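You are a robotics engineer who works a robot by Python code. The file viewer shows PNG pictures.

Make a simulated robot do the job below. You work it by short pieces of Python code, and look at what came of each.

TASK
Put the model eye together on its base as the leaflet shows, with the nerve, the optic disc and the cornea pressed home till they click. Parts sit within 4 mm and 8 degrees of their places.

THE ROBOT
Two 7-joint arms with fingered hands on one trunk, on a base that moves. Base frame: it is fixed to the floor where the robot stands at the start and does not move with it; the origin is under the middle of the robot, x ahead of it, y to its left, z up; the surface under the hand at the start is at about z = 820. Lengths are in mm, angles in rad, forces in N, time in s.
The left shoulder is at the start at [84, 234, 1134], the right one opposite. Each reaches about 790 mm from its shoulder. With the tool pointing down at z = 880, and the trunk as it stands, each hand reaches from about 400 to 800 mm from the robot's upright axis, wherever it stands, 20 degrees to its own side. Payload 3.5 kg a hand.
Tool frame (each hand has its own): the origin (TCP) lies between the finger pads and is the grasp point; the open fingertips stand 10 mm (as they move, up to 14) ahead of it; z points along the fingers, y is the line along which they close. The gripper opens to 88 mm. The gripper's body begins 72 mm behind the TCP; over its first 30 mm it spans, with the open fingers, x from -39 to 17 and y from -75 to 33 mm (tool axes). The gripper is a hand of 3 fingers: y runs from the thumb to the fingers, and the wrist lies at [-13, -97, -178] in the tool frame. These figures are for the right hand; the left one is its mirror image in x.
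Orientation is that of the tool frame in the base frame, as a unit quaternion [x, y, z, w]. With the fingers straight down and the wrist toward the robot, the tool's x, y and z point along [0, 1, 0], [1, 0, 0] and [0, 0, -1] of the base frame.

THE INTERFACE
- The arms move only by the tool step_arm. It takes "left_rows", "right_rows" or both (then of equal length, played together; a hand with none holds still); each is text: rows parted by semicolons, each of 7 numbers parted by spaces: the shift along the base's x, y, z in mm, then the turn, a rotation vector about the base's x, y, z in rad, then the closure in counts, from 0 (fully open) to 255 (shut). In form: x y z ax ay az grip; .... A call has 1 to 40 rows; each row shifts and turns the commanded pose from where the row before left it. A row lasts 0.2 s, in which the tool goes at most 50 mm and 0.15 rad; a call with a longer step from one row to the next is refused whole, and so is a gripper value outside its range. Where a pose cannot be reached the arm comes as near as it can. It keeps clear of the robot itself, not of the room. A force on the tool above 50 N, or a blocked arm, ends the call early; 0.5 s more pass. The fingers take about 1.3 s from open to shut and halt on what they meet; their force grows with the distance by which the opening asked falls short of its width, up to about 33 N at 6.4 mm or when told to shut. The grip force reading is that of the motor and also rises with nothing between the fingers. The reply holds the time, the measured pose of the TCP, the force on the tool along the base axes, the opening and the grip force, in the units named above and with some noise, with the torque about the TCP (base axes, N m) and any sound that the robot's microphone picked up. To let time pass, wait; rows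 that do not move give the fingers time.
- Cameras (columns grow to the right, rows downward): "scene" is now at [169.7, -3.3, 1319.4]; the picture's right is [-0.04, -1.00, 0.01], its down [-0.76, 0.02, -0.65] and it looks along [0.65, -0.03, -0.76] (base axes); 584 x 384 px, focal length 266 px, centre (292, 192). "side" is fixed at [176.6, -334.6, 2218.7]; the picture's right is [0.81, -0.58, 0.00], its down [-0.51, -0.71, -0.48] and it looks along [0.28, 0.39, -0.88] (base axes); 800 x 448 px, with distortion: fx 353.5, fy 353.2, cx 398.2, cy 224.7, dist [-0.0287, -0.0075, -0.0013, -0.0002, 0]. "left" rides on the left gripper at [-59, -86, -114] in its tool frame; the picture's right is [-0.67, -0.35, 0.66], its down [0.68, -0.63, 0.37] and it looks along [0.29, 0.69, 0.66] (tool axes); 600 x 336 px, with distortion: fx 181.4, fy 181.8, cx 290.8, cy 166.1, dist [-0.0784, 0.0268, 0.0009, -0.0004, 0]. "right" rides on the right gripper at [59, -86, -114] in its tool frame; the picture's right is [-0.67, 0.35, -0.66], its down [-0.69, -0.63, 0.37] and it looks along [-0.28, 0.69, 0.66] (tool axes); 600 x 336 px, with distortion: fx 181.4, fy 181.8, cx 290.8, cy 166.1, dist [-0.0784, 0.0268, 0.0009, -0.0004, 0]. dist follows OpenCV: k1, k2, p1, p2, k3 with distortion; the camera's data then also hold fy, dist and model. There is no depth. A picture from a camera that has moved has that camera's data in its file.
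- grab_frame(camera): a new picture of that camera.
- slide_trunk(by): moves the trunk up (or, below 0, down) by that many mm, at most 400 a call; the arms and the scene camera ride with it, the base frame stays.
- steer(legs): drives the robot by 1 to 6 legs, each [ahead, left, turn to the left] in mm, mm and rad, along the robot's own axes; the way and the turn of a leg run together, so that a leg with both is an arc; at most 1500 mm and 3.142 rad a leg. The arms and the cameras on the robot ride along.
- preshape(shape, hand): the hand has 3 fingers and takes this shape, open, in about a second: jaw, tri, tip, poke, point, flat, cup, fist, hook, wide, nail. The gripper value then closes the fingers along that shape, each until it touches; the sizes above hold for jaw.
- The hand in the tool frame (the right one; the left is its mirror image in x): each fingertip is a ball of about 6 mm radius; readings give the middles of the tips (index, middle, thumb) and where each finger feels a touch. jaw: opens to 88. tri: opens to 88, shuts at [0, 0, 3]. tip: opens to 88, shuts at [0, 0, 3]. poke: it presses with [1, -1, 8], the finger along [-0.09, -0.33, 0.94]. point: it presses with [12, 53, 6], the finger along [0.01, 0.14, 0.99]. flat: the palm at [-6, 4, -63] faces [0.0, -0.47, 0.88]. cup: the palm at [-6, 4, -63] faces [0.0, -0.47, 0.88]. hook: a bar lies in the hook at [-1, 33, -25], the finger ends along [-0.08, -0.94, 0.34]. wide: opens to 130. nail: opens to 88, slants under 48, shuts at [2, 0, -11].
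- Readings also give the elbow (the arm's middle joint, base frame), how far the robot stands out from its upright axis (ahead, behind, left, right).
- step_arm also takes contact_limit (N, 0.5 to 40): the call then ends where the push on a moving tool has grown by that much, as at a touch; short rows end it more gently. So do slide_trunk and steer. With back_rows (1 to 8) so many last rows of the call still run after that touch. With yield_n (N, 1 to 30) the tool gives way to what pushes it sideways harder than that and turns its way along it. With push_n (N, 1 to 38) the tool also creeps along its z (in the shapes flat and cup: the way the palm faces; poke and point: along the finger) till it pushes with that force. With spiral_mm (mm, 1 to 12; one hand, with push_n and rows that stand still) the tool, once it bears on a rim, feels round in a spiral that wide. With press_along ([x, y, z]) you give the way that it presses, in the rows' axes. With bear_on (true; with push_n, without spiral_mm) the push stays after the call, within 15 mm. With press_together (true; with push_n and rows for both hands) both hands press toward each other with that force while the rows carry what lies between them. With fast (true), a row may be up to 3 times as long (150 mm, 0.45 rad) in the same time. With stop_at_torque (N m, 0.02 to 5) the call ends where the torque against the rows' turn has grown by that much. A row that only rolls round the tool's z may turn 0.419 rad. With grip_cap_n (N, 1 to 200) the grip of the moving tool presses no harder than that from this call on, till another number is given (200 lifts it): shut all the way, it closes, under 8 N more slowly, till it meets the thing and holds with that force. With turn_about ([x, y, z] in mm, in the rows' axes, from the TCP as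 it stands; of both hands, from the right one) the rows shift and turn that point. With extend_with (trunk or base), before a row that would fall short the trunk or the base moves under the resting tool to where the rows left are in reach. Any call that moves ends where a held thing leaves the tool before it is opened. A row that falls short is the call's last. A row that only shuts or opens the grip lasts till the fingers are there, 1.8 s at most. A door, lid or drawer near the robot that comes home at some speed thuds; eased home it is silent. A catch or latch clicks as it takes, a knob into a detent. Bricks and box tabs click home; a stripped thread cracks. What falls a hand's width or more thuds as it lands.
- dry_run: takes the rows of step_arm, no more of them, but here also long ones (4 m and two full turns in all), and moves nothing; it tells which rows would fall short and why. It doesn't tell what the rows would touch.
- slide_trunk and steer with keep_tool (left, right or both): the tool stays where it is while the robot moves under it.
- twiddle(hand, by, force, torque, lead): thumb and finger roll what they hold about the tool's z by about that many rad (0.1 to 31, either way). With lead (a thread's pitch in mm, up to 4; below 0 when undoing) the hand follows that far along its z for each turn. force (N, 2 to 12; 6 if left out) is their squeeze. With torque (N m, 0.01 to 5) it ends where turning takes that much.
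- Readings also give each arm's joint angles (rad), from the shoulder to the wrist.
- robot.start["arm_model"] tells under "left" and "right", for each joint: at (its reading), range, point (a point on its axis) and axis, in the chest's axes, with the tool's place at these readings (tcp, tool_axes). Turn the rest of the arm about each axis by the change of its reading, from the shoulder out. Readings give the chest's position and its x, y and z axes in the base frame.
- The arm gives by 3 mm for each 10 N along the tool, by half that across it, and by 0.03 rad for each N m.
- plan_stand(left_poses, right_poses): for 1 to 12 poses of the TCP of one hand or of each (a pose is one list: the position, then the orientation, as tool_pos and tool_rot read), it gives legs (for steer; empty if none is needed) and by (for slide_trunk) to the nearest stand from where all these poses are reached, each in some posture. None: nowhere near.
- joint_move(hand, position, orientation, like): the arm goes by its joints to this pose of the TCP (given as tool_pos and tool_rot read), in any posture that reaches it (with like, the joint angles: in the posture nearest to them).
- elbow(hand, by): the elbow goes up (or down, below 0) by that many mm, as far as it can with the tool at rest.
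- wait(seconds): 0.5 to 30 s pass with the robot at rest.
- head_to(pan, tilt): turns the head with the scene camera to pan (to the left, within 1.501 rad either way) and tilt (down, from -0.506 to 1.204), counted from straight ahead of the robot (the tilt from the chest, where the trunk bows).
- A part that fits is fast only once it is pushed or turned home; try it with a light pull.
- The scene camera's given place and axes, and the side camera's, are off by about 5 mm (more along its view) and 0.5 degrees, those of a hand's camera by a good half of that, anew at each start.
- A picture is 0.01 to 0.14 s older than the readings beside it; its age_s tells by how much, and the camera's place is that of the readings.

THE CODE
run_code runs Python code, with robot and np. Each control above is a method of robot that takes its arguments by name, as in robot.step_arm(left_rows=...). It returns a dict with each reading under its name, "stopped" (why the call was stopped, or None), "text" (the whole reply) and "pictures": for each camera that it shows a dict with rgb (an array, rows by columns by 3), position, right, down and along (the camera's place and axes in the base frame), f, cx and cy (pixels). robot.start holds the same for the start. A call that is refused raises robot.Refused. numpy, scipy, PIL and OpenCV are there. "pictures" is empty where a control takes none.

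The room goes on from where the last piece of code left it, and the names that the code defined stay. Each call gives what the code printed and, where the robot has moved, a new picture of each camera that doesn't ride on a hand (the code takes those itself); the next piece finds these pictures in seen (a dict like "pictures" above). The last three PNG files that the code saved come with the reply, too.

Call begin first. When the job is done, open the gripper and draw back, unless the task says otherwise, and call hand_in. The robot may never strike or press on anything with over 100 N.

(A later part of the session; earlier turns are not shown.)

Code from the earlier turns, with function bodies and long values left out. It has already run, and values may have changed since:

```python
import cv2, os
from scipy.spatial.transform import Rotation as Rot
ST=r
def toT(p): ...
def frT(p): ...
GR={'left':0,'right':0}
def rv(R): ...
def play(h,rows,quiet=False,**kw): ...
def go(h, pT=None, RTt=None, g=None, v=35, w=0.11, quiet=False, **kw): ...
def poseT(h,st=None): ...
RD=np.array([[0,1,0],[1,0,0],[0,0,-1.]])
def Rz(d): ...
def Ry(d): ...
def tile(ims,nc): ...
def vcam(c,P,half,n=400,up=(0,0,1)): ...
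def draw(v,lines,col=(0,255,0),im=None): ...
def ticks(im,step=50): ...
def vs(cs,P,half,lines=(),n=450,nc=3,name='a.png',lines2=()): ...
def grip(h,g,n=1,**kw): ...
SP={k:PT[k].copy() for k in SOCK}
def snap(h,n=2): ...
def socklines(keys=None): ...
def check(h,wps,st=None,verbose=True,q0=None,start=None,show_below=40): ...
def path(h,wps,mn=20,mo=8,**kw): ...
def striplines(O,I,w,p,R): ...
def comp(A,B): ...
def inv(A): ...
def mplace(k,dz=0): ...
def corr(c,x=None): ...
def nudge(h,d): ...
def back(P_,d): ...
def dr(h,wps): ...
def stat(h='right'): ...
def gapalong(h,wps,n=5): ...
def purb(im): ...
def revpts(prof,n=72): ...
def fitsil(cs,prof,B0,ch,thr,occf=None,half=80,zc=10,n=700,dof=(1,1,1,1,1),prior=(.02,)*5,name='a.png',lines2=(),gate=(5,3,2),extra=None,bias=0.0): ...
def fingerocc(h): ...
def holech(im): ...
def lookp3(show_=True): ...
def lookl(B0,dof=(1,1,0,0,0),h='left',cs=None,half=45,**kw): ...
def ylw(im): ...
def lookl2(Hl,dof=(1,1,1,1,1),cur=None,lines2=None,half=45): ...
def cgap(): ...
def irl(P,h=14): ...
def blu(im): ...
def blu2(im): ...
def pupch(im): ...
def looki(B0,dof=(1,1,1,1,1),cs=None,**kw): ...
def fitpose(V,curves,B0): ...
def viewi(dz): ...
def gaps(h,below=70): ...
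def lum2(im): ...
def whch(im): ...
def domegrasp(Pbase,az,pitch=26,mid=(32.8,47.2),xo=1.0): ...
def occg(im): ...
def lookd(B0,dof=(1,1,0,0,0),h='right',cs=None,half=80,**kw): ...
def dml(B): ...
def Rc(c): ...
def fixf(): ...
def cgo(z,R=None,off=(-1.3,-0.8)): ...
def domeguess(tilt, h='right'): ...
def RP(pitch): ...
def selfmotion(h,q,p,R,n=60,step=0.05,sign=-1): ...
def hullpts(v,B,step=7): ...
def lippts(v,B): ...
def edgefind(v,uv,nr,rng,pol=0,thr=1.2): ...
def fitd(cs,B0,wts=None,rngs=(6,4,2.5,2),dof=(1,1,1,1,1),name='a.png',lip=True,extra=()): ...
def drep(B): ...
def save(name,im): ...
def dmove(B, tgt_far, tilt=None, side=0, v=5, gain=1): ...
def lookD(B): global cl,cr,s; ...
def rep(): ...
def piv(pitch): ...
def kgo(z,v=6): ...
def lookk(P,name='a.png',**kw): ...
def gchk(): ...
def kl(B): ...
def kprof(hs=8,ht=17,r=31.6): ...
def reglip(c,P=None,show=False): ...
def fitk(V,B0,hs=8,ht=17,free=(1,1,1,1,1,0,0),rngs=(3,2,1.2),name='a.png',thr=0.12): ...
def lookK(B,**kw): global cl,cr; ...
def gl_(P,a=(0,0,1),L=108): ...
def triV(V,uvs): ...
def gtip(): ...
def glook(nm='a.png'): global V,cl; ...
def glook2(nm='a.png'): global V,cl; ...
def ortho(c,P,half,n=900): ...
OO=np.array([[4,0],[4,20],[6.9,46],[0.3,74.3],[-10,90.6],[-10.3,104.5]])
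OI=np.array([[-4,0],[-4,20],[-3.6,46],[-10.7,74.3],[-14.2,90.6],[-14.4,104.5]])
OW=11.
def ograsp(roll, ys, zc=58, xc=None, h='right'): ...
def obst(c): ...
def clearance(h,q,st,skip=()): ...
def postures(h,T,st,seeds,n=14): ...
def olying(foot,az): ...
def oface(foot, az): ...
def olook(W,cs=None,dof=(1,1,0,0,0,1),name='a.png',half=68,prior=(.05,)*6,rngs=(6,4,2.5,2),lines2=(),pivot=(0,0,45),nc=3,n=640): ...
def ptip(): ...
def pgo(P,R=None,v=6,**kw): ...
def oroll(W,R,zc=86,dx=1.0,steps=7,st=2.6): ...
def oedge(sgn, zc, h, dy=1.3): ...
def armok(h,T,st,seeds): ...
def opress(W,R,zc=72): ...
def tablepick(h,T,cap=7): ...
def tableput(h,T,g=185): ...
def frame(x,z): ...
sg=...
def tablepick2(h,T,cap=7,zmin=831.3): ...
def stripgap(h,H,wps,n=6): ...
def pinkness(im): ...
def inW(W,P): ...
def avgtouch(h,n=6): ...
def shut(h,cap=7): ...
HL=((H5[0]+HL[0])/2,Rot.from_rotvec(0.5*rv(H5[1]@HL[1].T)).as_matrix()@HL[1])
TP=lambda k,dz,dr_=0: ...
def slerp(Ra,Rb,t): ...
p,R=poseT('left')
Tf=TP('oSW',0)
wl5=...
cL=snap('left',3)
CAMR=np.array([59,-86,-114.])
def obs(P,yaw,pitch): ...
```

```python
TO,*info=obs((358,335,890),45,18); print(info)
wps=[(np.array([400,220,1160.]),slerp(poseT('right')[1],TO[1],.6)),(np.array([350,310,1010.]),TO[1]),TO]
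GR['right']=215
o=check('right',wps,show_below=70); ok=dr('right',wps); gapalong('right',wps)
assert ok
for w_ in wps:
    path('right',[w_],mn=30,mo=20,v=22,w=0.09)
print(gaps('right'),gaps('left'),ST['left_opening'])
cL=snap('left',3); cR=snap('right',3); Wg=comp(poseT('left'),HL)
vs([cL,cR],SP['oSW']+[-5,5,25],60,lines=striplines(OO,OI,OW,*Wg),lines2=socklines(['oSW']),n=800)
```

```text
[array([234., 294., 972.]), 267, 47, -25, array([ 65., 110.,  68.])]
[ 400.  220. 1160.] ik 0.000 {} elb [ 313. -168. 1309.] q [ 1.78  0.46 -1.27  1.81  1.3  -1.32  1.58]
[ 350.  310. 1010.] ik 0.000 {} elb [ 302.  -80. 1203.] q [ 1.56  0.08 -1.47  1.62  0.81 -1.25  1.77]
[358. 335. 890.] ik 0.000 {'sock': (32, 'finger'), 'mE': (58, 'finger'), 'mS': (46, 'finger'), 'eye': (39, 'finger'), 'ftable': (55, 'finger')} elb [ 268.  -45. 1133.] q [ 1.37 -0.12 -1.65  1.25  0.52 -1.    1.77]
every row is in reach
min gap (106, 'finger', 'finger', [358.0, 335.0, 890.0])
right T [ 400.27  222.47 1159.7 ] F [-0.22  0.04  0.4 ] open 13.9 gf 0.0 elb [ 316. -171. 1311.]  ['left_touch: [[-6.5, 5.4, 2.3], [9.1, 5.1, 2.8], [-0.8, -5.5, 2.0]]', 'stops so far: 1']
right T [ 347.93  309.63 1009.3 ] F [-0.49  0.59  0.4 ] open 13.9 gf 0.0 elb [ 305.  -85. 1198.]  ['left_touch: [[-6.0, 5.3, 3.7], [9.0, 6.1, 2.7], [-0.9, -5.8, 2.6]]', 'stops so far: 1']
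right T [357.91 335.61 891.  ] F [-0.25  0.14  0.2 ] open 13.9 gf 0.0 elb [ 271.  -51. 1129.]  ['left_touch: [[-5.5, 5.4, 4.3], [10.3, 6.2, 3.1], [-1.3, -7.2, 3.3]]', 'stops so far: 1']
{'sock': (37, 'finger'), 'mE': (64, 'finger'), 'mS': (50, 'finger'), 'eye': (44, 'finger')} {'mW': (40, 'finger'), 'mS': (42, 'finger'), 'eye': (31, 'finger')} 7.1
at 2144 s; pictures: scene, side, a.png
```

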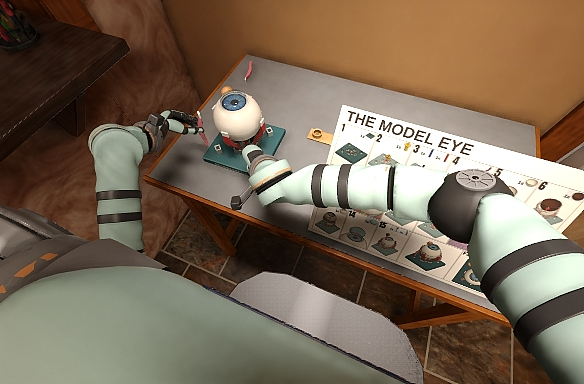

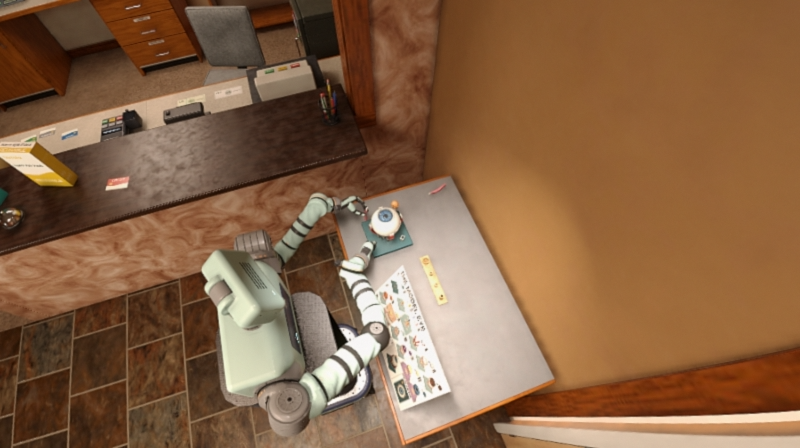

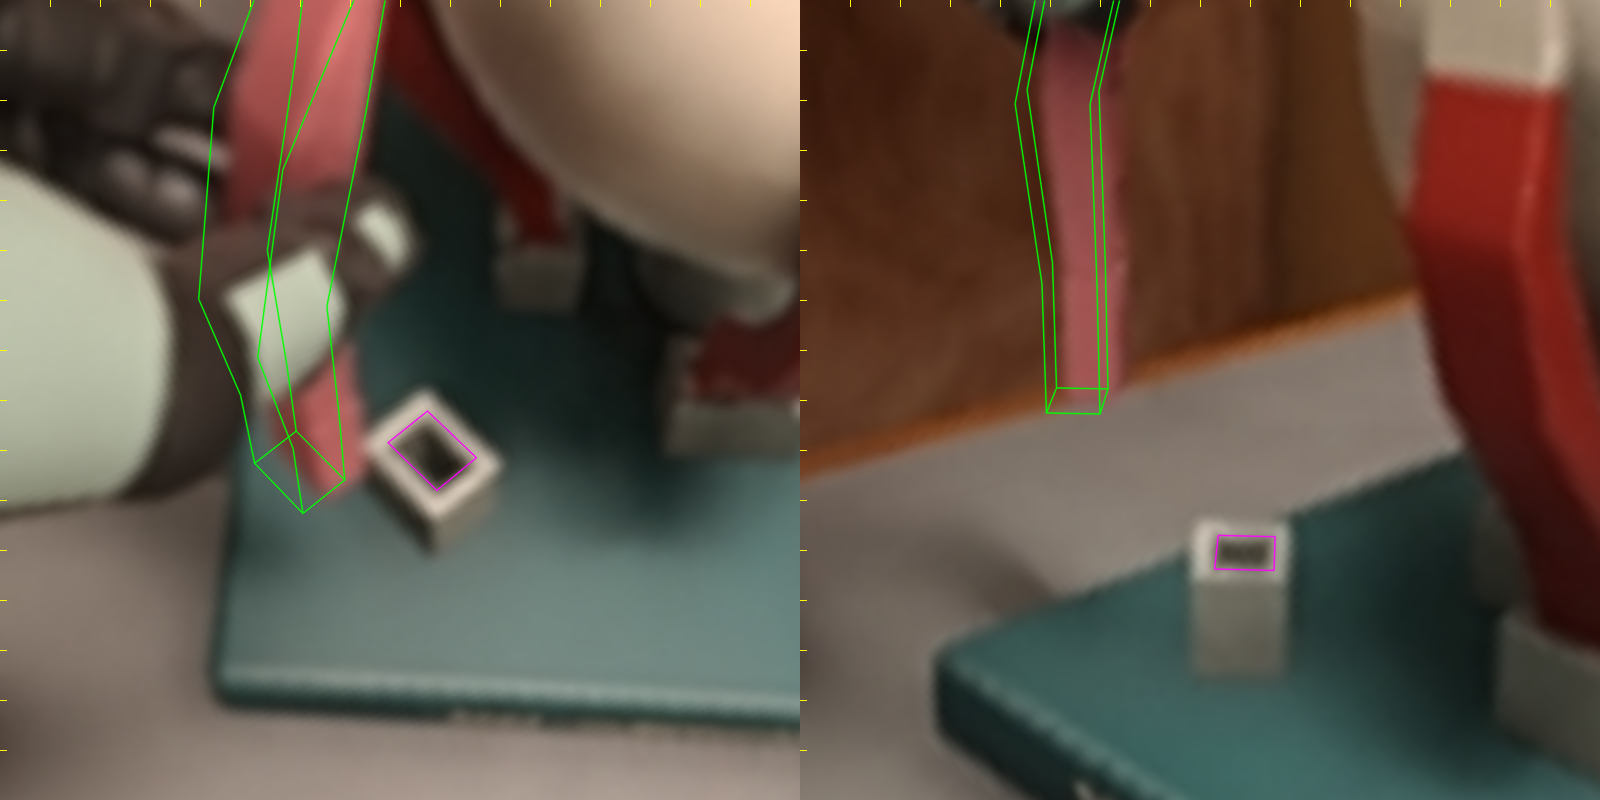

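```python
def pinkness(im):
    im=np.asarray(im,np.float32); S=im.sum(-1)+30
    return sg(((im[...,0]-2*im[...,1]+im[...,2])/S-0.085)/0.015)*sg((im[...,0]-im[...,1]-12)/3)*sg((0.05-(im[...,1]-im[...,2])/S)/0.012)
def rel(k,W):
    D=comp(inv(mplace(k)),W); print('in socket frame: foot (out,tang,up)',D[0],'rot',np.degrees(rv(D[1])),'tip',D[0]+D[1]@[-12.3,0,104.5]-[-12.3,0,104.5]); return D
W0=(Wg[0]+Wg[1]@[-2.5,0,1],Wg[1])
Wf=olook(W0,[cL,cR],dof=(1,)*6,prior=(.05,)*3+(.1,)*3,lines2=socklines(['oSW']),rngs=(4,3,2,1.5),n=900,half=72); rel('oSW',Wf); rel('oSW',Wg)
```

```text
edge fit: n [64, 197] median px 0.23 grow [-0.58 -0.4 ]
foot [383.23 484.71 885.9 ] az 64.6 x [-0.76  0.65 -0.01] y [-0.65 -0.76  0.04]
in socket frame: foot (out,tang,up) [22.69  0.91 45.9 ] rot [2.18 0.65 3.04] tip [23.99 -3.68 45.94]
in socket frame: foot (out,tang,up) [25.7  -1.59 43.68] rot [ 0.35  0.08 -0.08] tip [25.85 -2.2  43.69]
at 2144 s; pictures: a.png
```

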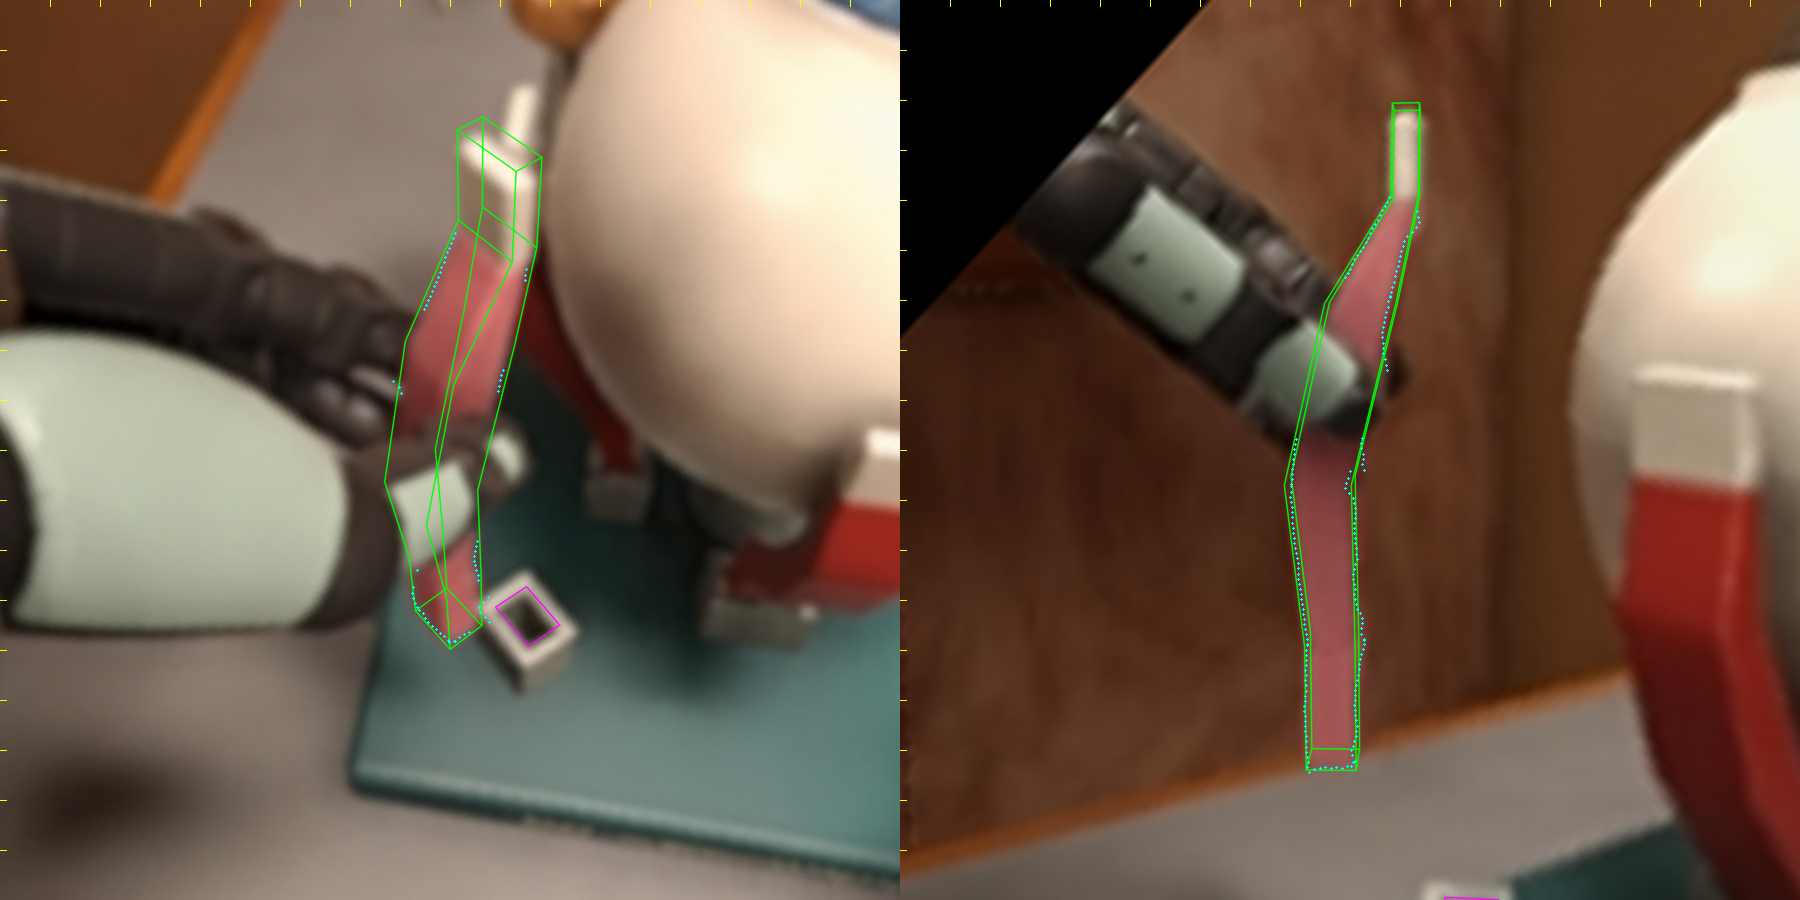

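```python
def sockpose(k,out=0,tang=0,up_=0,rot=(0,0,0)):
    M=mplace(k); return comp(M,(np.array([out,tang,up_],float),Rot.from_rotvec(np.radians(rot)).as_matrix()))
def moveW(h,W,Wd,v=3,w=0.02,**kw):
    T=comp(Wd,comp(inv(W),poseT(h))); return go(h,*T,v=v,w=w,quiet=True,**kw)
Wc=sockpose('oSW',22.7,0.4,45.5,(1.4,0.65,2.0))
HL=comp(inv(poseT('left')),Wc)
r=go('left',*comp(sockpose('oSW',8,0,27,(0,1,0)),inv(HL)),v=4,w=0.02,quiet=True,contact_limit=2)
r=go('left',*comp(sockpose('oSW',1,0,25,(0,1,0)),inv(HL)),v=2,w=0.02,quiet=True,contact_limit=2)
def ocheck(k,rngs=(3,2.5,2,1.5),half=70,name='a.png'):
    global cL,cR
    cL=snap('left',3); cR=snap('right',3); Wg=comp(poseT('left'),HL); rel(k,Wg)
    Wf=olook(Wg,[cL,cR],dof=(1,)*6,prior=(.1,)*3+(.3,)*3,lines2=socklines([k]),rngs=rngs,n=900,half=half,name=name); rel(k,Wf)
    vs([cL,cR],SP[k]+[0,0,4],22,lines2=socklines([k]),n=700,name='b.png'); return Wf
Wf=ocheck('oSW')
```

```text
in socket frame: foot (out,tang,up) [ 1.59 -0.52 23.31] rot [-0.19  1.01 -0.48] tip [ 3.44 -0.08 23.51]
edge fit: n [42, 174] median px 0.19 grow [ 0.84 -1.91]
foot [398.89 471.24 860.14] az 44.7 x [-0.26  0.96 -0.03] y [-0.96 -0.26  0.05]
in socket frame: foot (out,tang,up) [ 2.06 -0.06 20.14] rot [  3.45   0.85 -31.42] tip [ 3.65 -0.05 20.32]
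at 2147 s; pictures: scene, side, a.png, b.png
```

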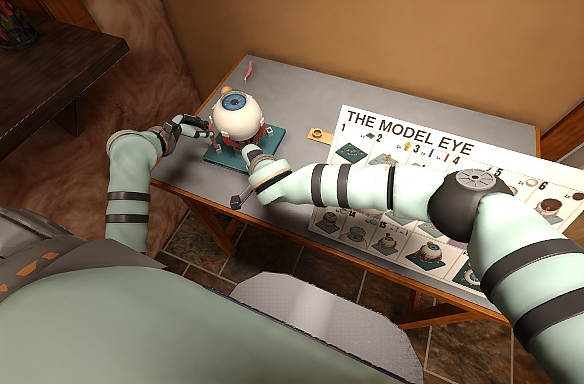

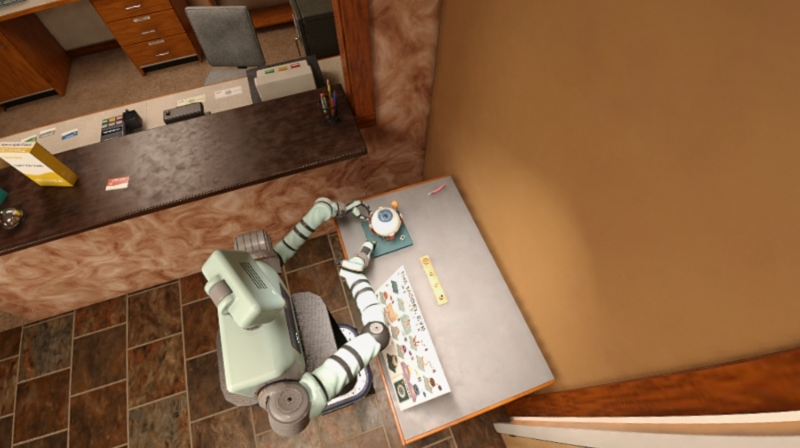

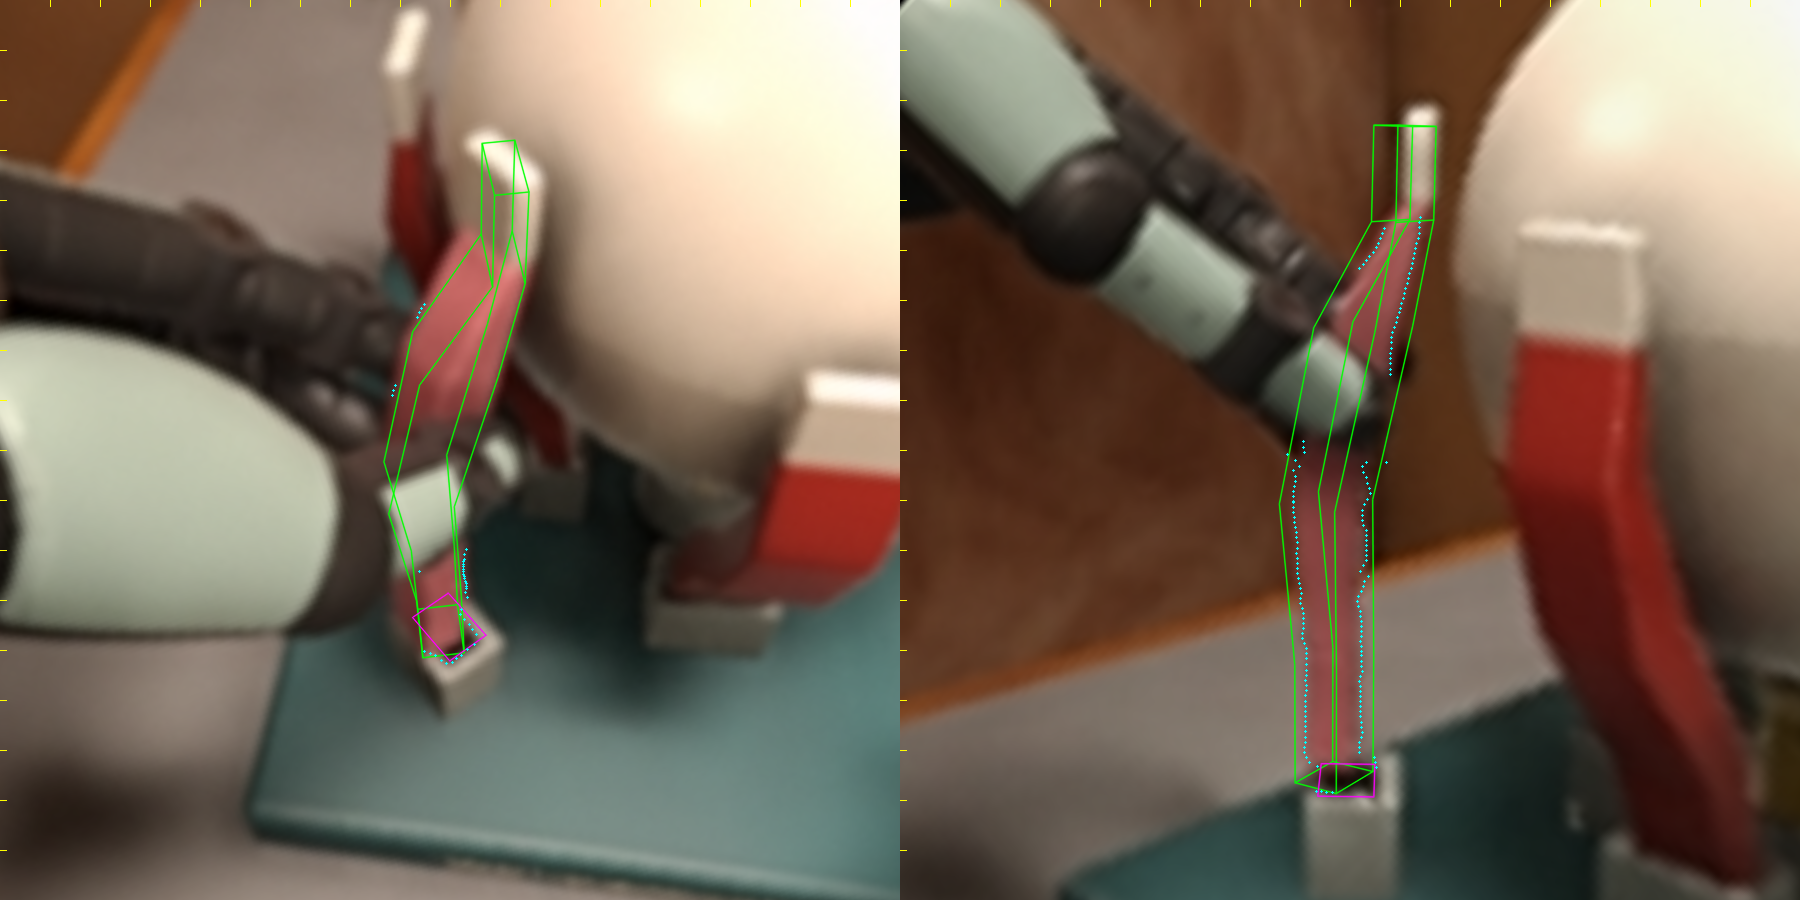

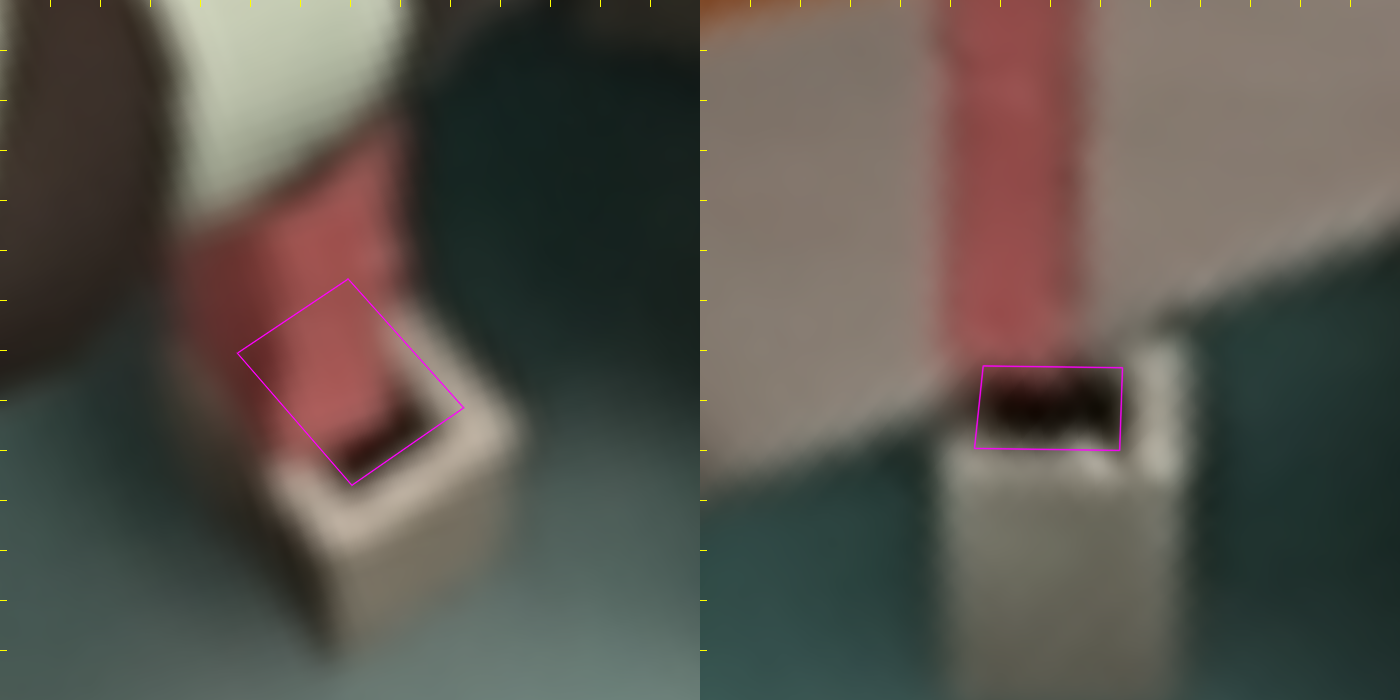

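```python
def zoom(k,half=22,name='b.png',big=True):
    global cL,cR
    cL=snap('left',3); cR=snap('right',3); Wg=comp(poseT('left'),HL); rel(k,Wg)
    V1=[vcam(corr(c),SP[k]+[0,0,4],half,600) for c in (cL,cR)]; V2=[vcam(corr(c),SP[k]+[0,0,45],70,600) for c in (cL,cR)]
    save(name,tile([ticks(draw(v,socklines([k]),(255,0,255),v['rgb'].copy())) for v in V1]+[ticks(v['rgb'].copy()) for v in V2],2))
Mk=mplace('oSW')[1]
nudge('left',Mk@[-3.0,0.3,0.3]); stat('left'); zoom('oSW')
```

```text
[-53.71  52.72 923.5 ] F [ 0.16  0.08 -0.35] [[-6.2, 5.1, 4.0], [9.8, 5.4, 2.8], [-1.0, -7.0, 3.5]] 7.7
in socket frame: foot (out,tang,up) [-2.35  1.25 23.82] rot [-0.1   1.06 -0.52] tip [-0.4   1.54 24.03]
at 2148 s; pictures: scene, side, b.png
```

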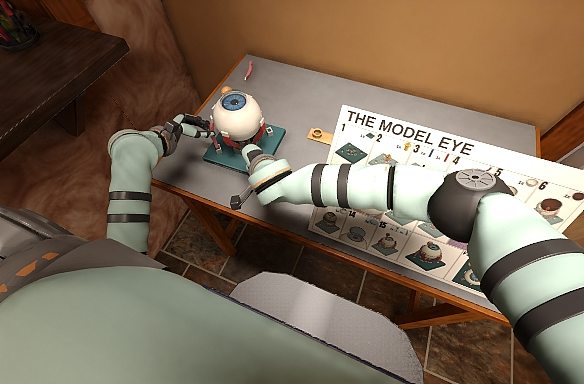

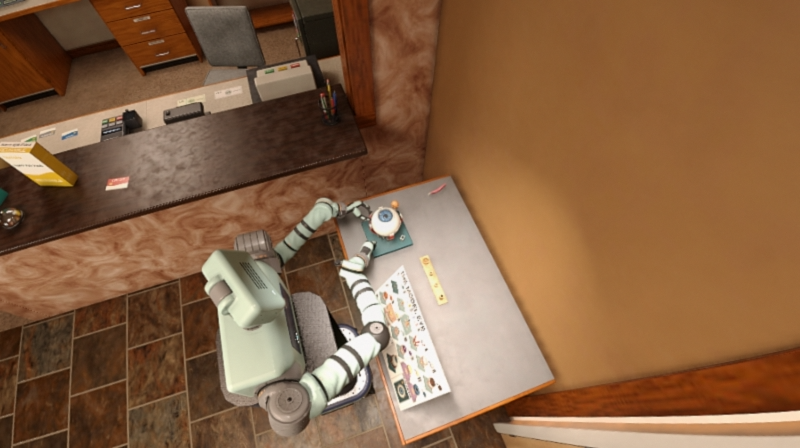

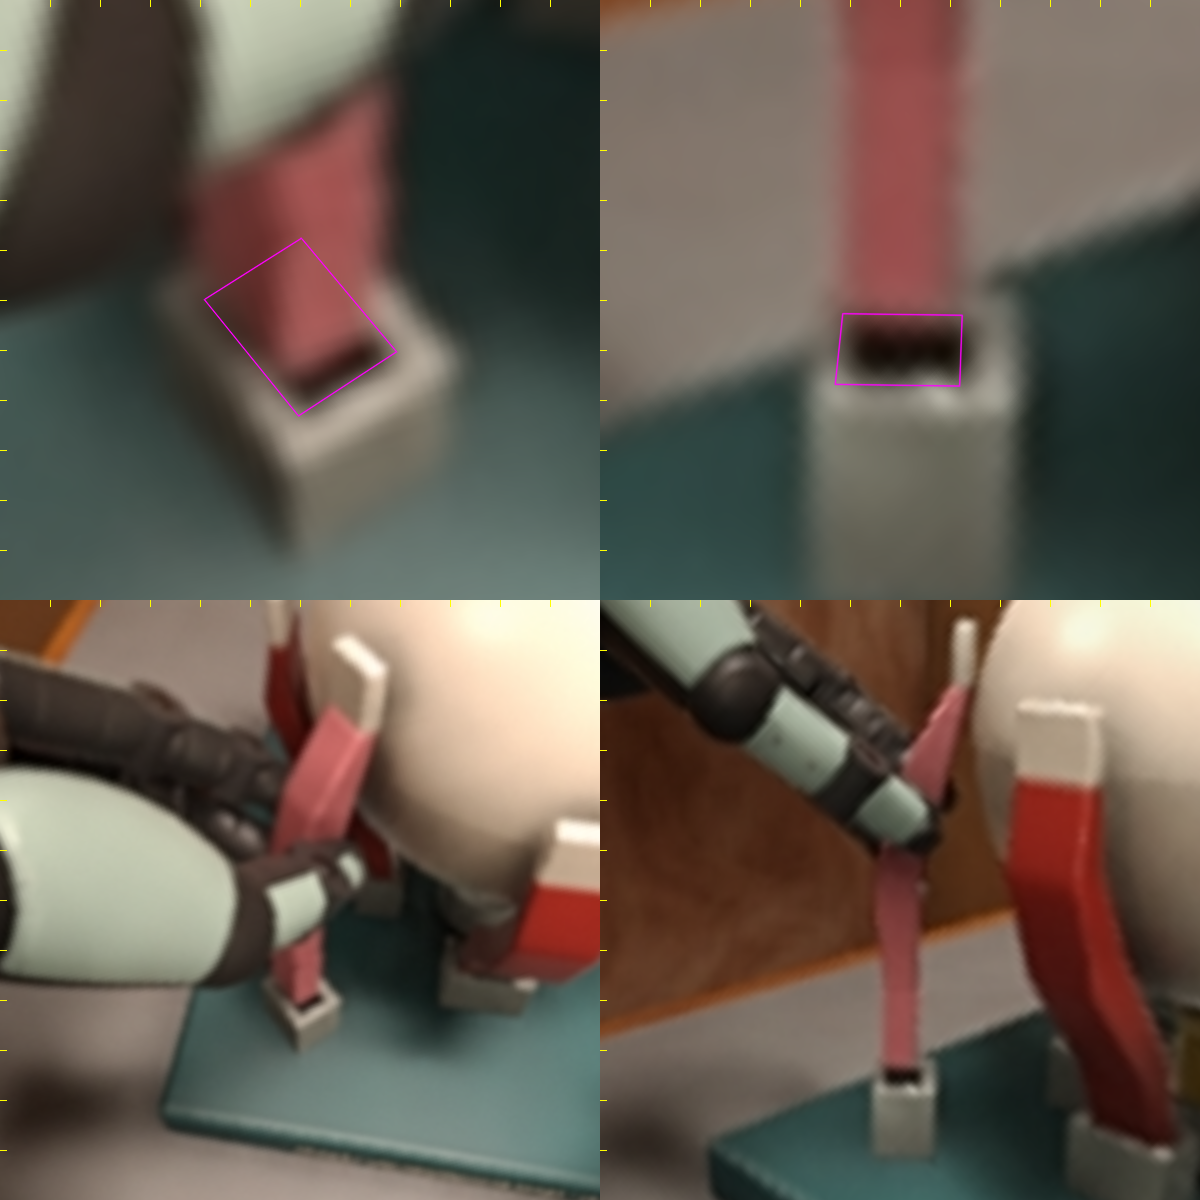

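```python
def turnabout(h,P,rot,d=(0,0,0),n=2):
    p,R=poseT(h); dR=Rot.from_rotvec(np.radians(rot)).as_matrix(); dp=P+dR@(p-P)-p+np.array(d)
    return play(h,[list(frT(dp)/n)+list(frT(np.radians(rot))/n)+[GR[h]]]*n+[[0]*6+[GR[h]]]*2,quiet=True)
turnabout('left',SP['oSW']+[0,0,3],Mk@[0,1.1,0],Mk@[-0.5,0,-1.5]); stat('left')
F0=toT(ST['left_mean force'])
for i in range(4):
    nudge('left',[0,0,-1.5]); F=toT(ST['left_mean force']); print(comp(inv(mplace('oSW')),comp(poseT('left'),HL))[0],F@Mk)
    if np.linalg.norm(F-F0)>1.3: break
zoom('oSW')
```

```text
[-55.09  54.92 923.3 ] F [ 0.04 -0.04 -0.35] [[-5.4, 4.4, 3.6], [10.3, 5.6, 2.2], [-0.8, -7.2, 3.4]] 7.7
[-1.41  0.61 21.25] [ 0.05 -0.29 -0.1 ]
[ 0.53  0.18 20.25] [-0.15 -0.16  0.14]
[-2.32  0.27 19.94] [ 0.38 -0.16  0.73]
[-1.56  0.96 16.55] [ 0.36  0.3  -0.2 ]
in socket frame: foot (out,tang,up) [-1.56  0.96 16.55] rot [-0.14  2.05 -0.34] tip [ 2.18  1.29 16.92]
at 2152 s; pictures: scene, side, b.png
```

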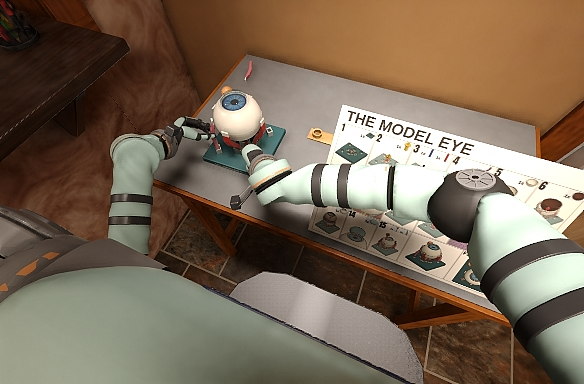

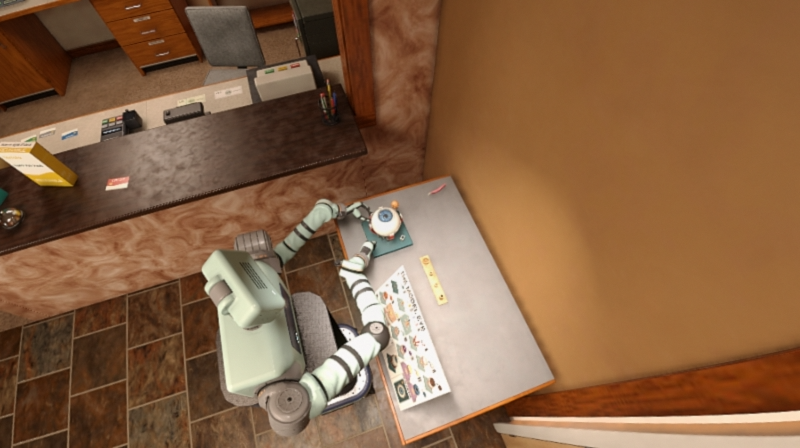

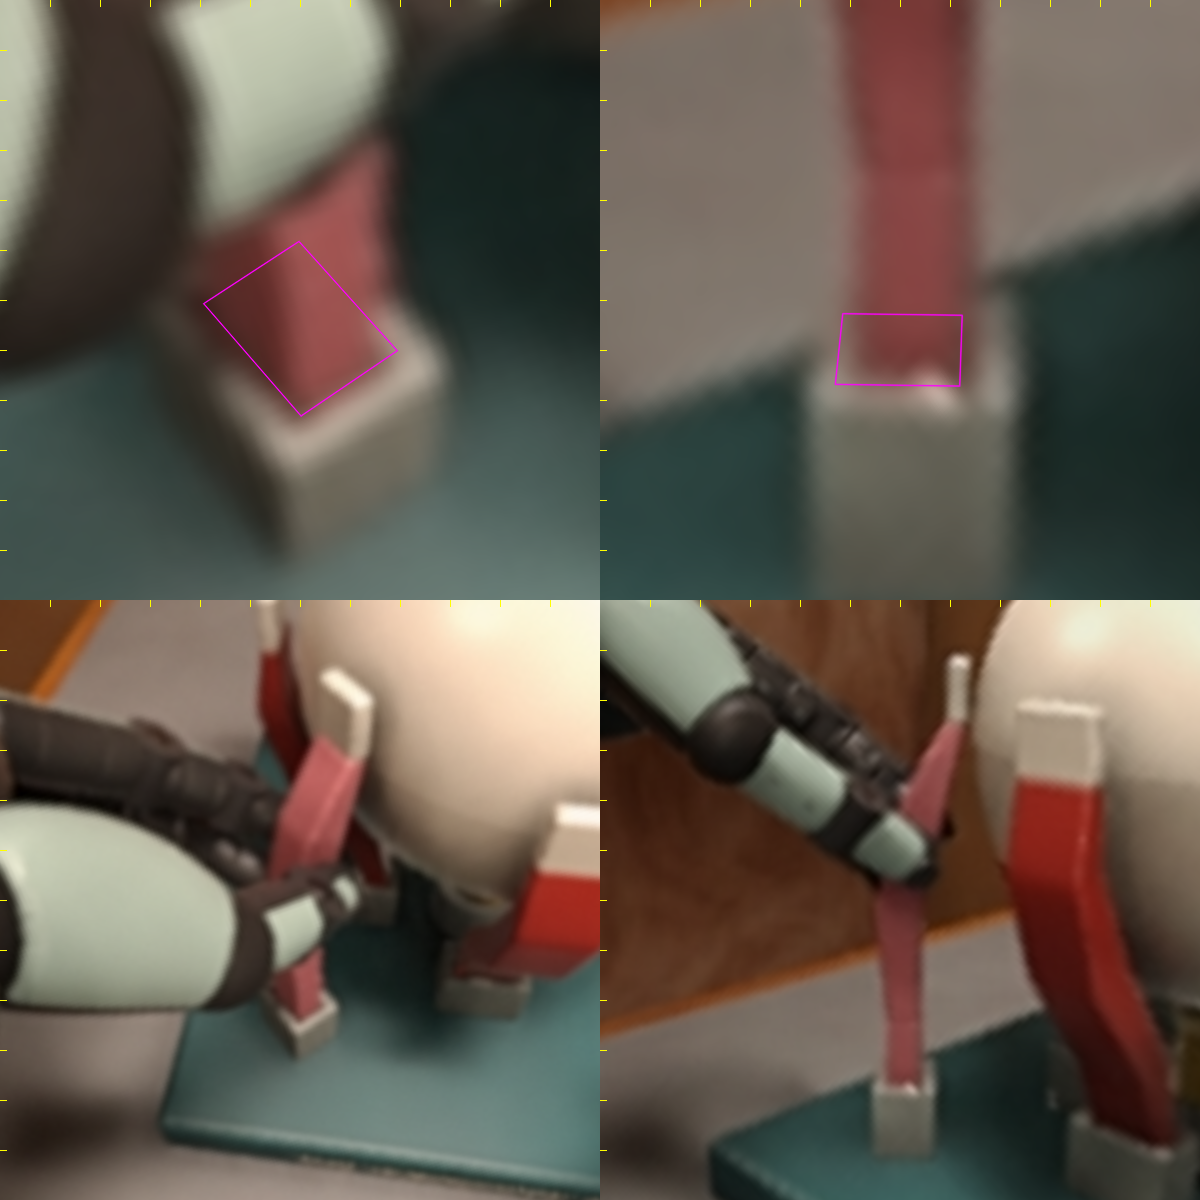

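```python
def sink(k,n=14,step=2.0,lim=1.5):
    Mk=mplace(k)[1]; F0=np.array([0,0,-0.2])
    for i in range(n):
        D=comp(inv(mplace(k)),comp(poseT('left'),HL))[0]
        nudge('left',[0,0,-(step if D[2]>3 else 1.0)]); F=toT(ST['left_mean force']); print(comp(inv(mplace(k)),comp(poseT('left'),HL))[0],F@Mk,ST['left_opening'])
        if np.linalg.norm(F-F0)>lim: break
sink('oSW'); zoom('oSW')
```

```text
[-2.45  1.02 14.15] [-0.19 -0.41 -0.23] 6.8
[-0.75 -1.24 13.35] [0.04 0.42 0.1 ] 6.8
[-0.88  0.34 10.45] [0.52 0.58 0.12] 6.8
[-1.75  0.03  9.75] [0.27 0.18 0.31] 6.8
[-0.41 -0.05  7.75] [-0.05  0.42  0.28] 6.8
[-1.55  0.38  4.45] [0.54 0.38 0.56] 6.7
[-0.62  1.57  1.95] [-0.04  0.03 -0.08] 6.7
[-0.58  1.44  1.95] [-0.22 -0.42  0.54] 6.2
[-1.04  0.39  2.43] [-0.23  0.05  0.76] 6.2
[-1.45  0.71  1.95] [-0.06 -0.03  4.28] 6.2
in socket frame: foot (out,tang,up) [-1.45  0.71  1.95] rot [-0.21  2.07 -0.48] tip [2.33 1.18 2.32]
at 2159 s; pictures: scene, side, b.png
```

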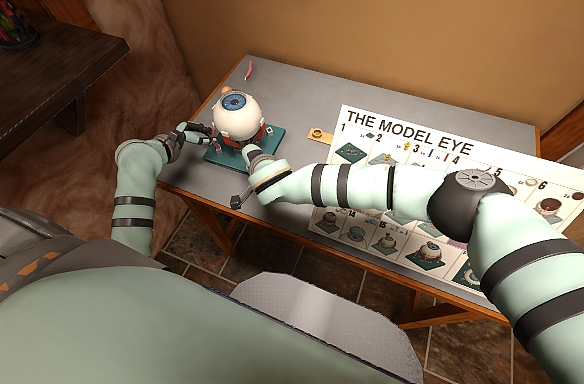

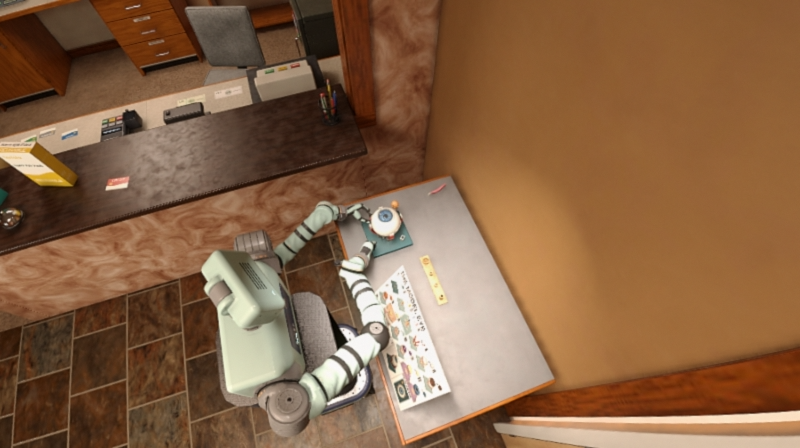

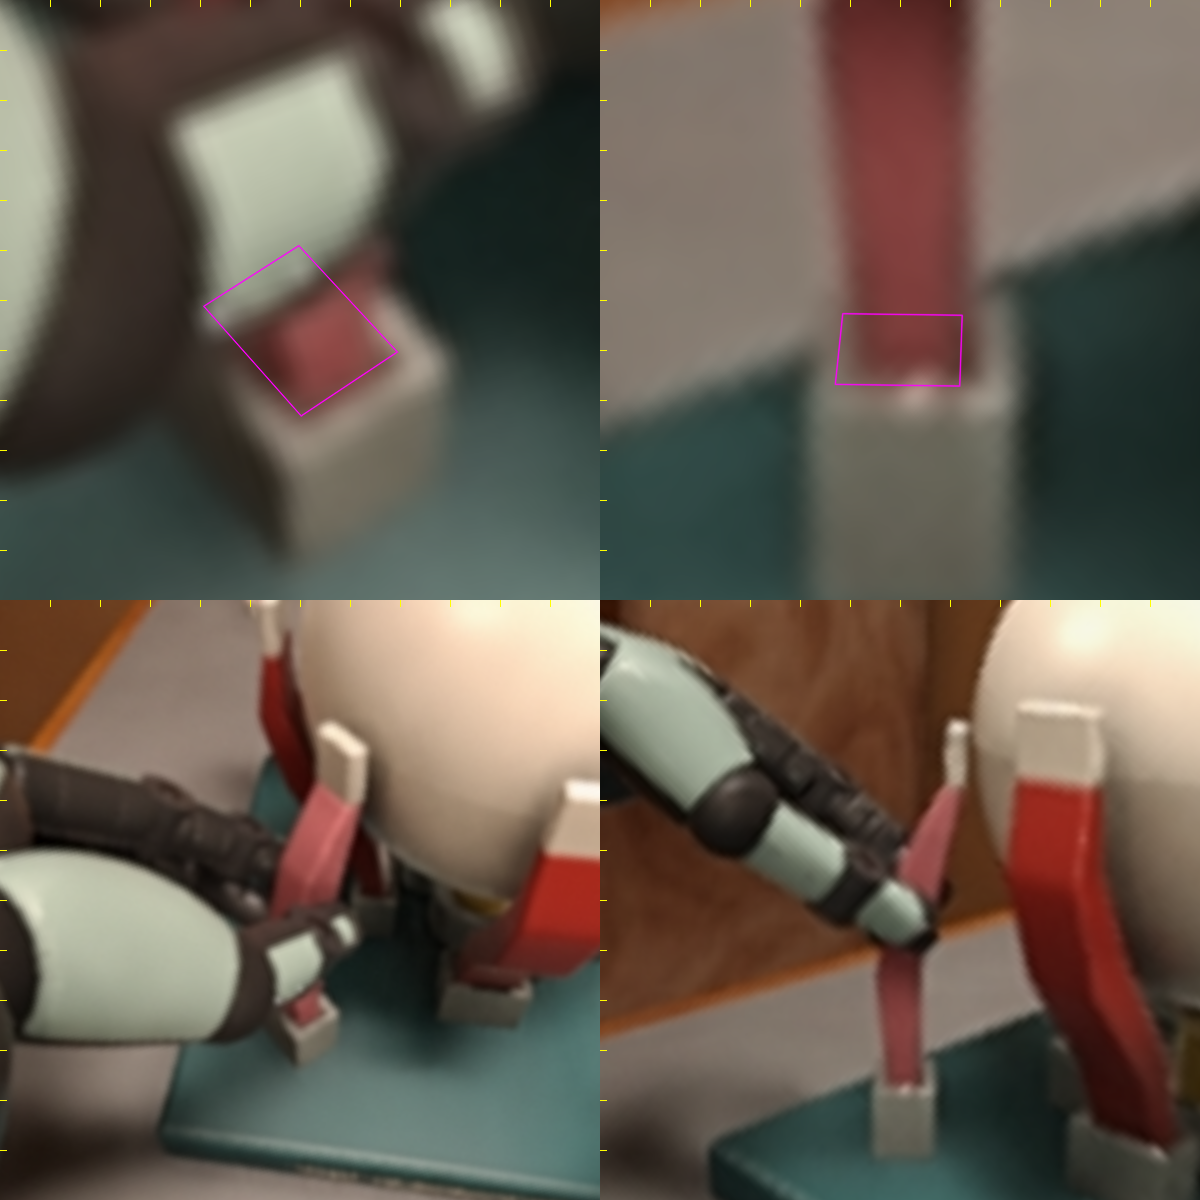

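```python
nudge('left',[0,0,1.2]); stat('left')
grip('left',190,4); stat('left')
TLn=poseT('left'); go('left',*back(TLn,45),v=6,contact_limit=2.5,quiet=True); stat('left')
cL=snap('left',3); cR=snap('right',3)
vs([cL,cR],SP['oSW']+[0,0,35],70,lines=striplines(OO,OI,OW,*mplace('oSW')),n=900)
```

```text
[-54.48  54.27 902.  ] F [-0.49  0.22  1.93] [[-4.9, 5.2, 4.1], [8.9, 5.4, 2.8], [-1.3, -6.6, 3.5]] 6.2
[-54.64  54.12 900.1 ] F [0.12 0.13 0.23] None 20.7
[-79.09  81.22 926.4 ] F [0.  0.  0.9] None 20.7
at 2164 s; pictures: scene, side, a.png
```

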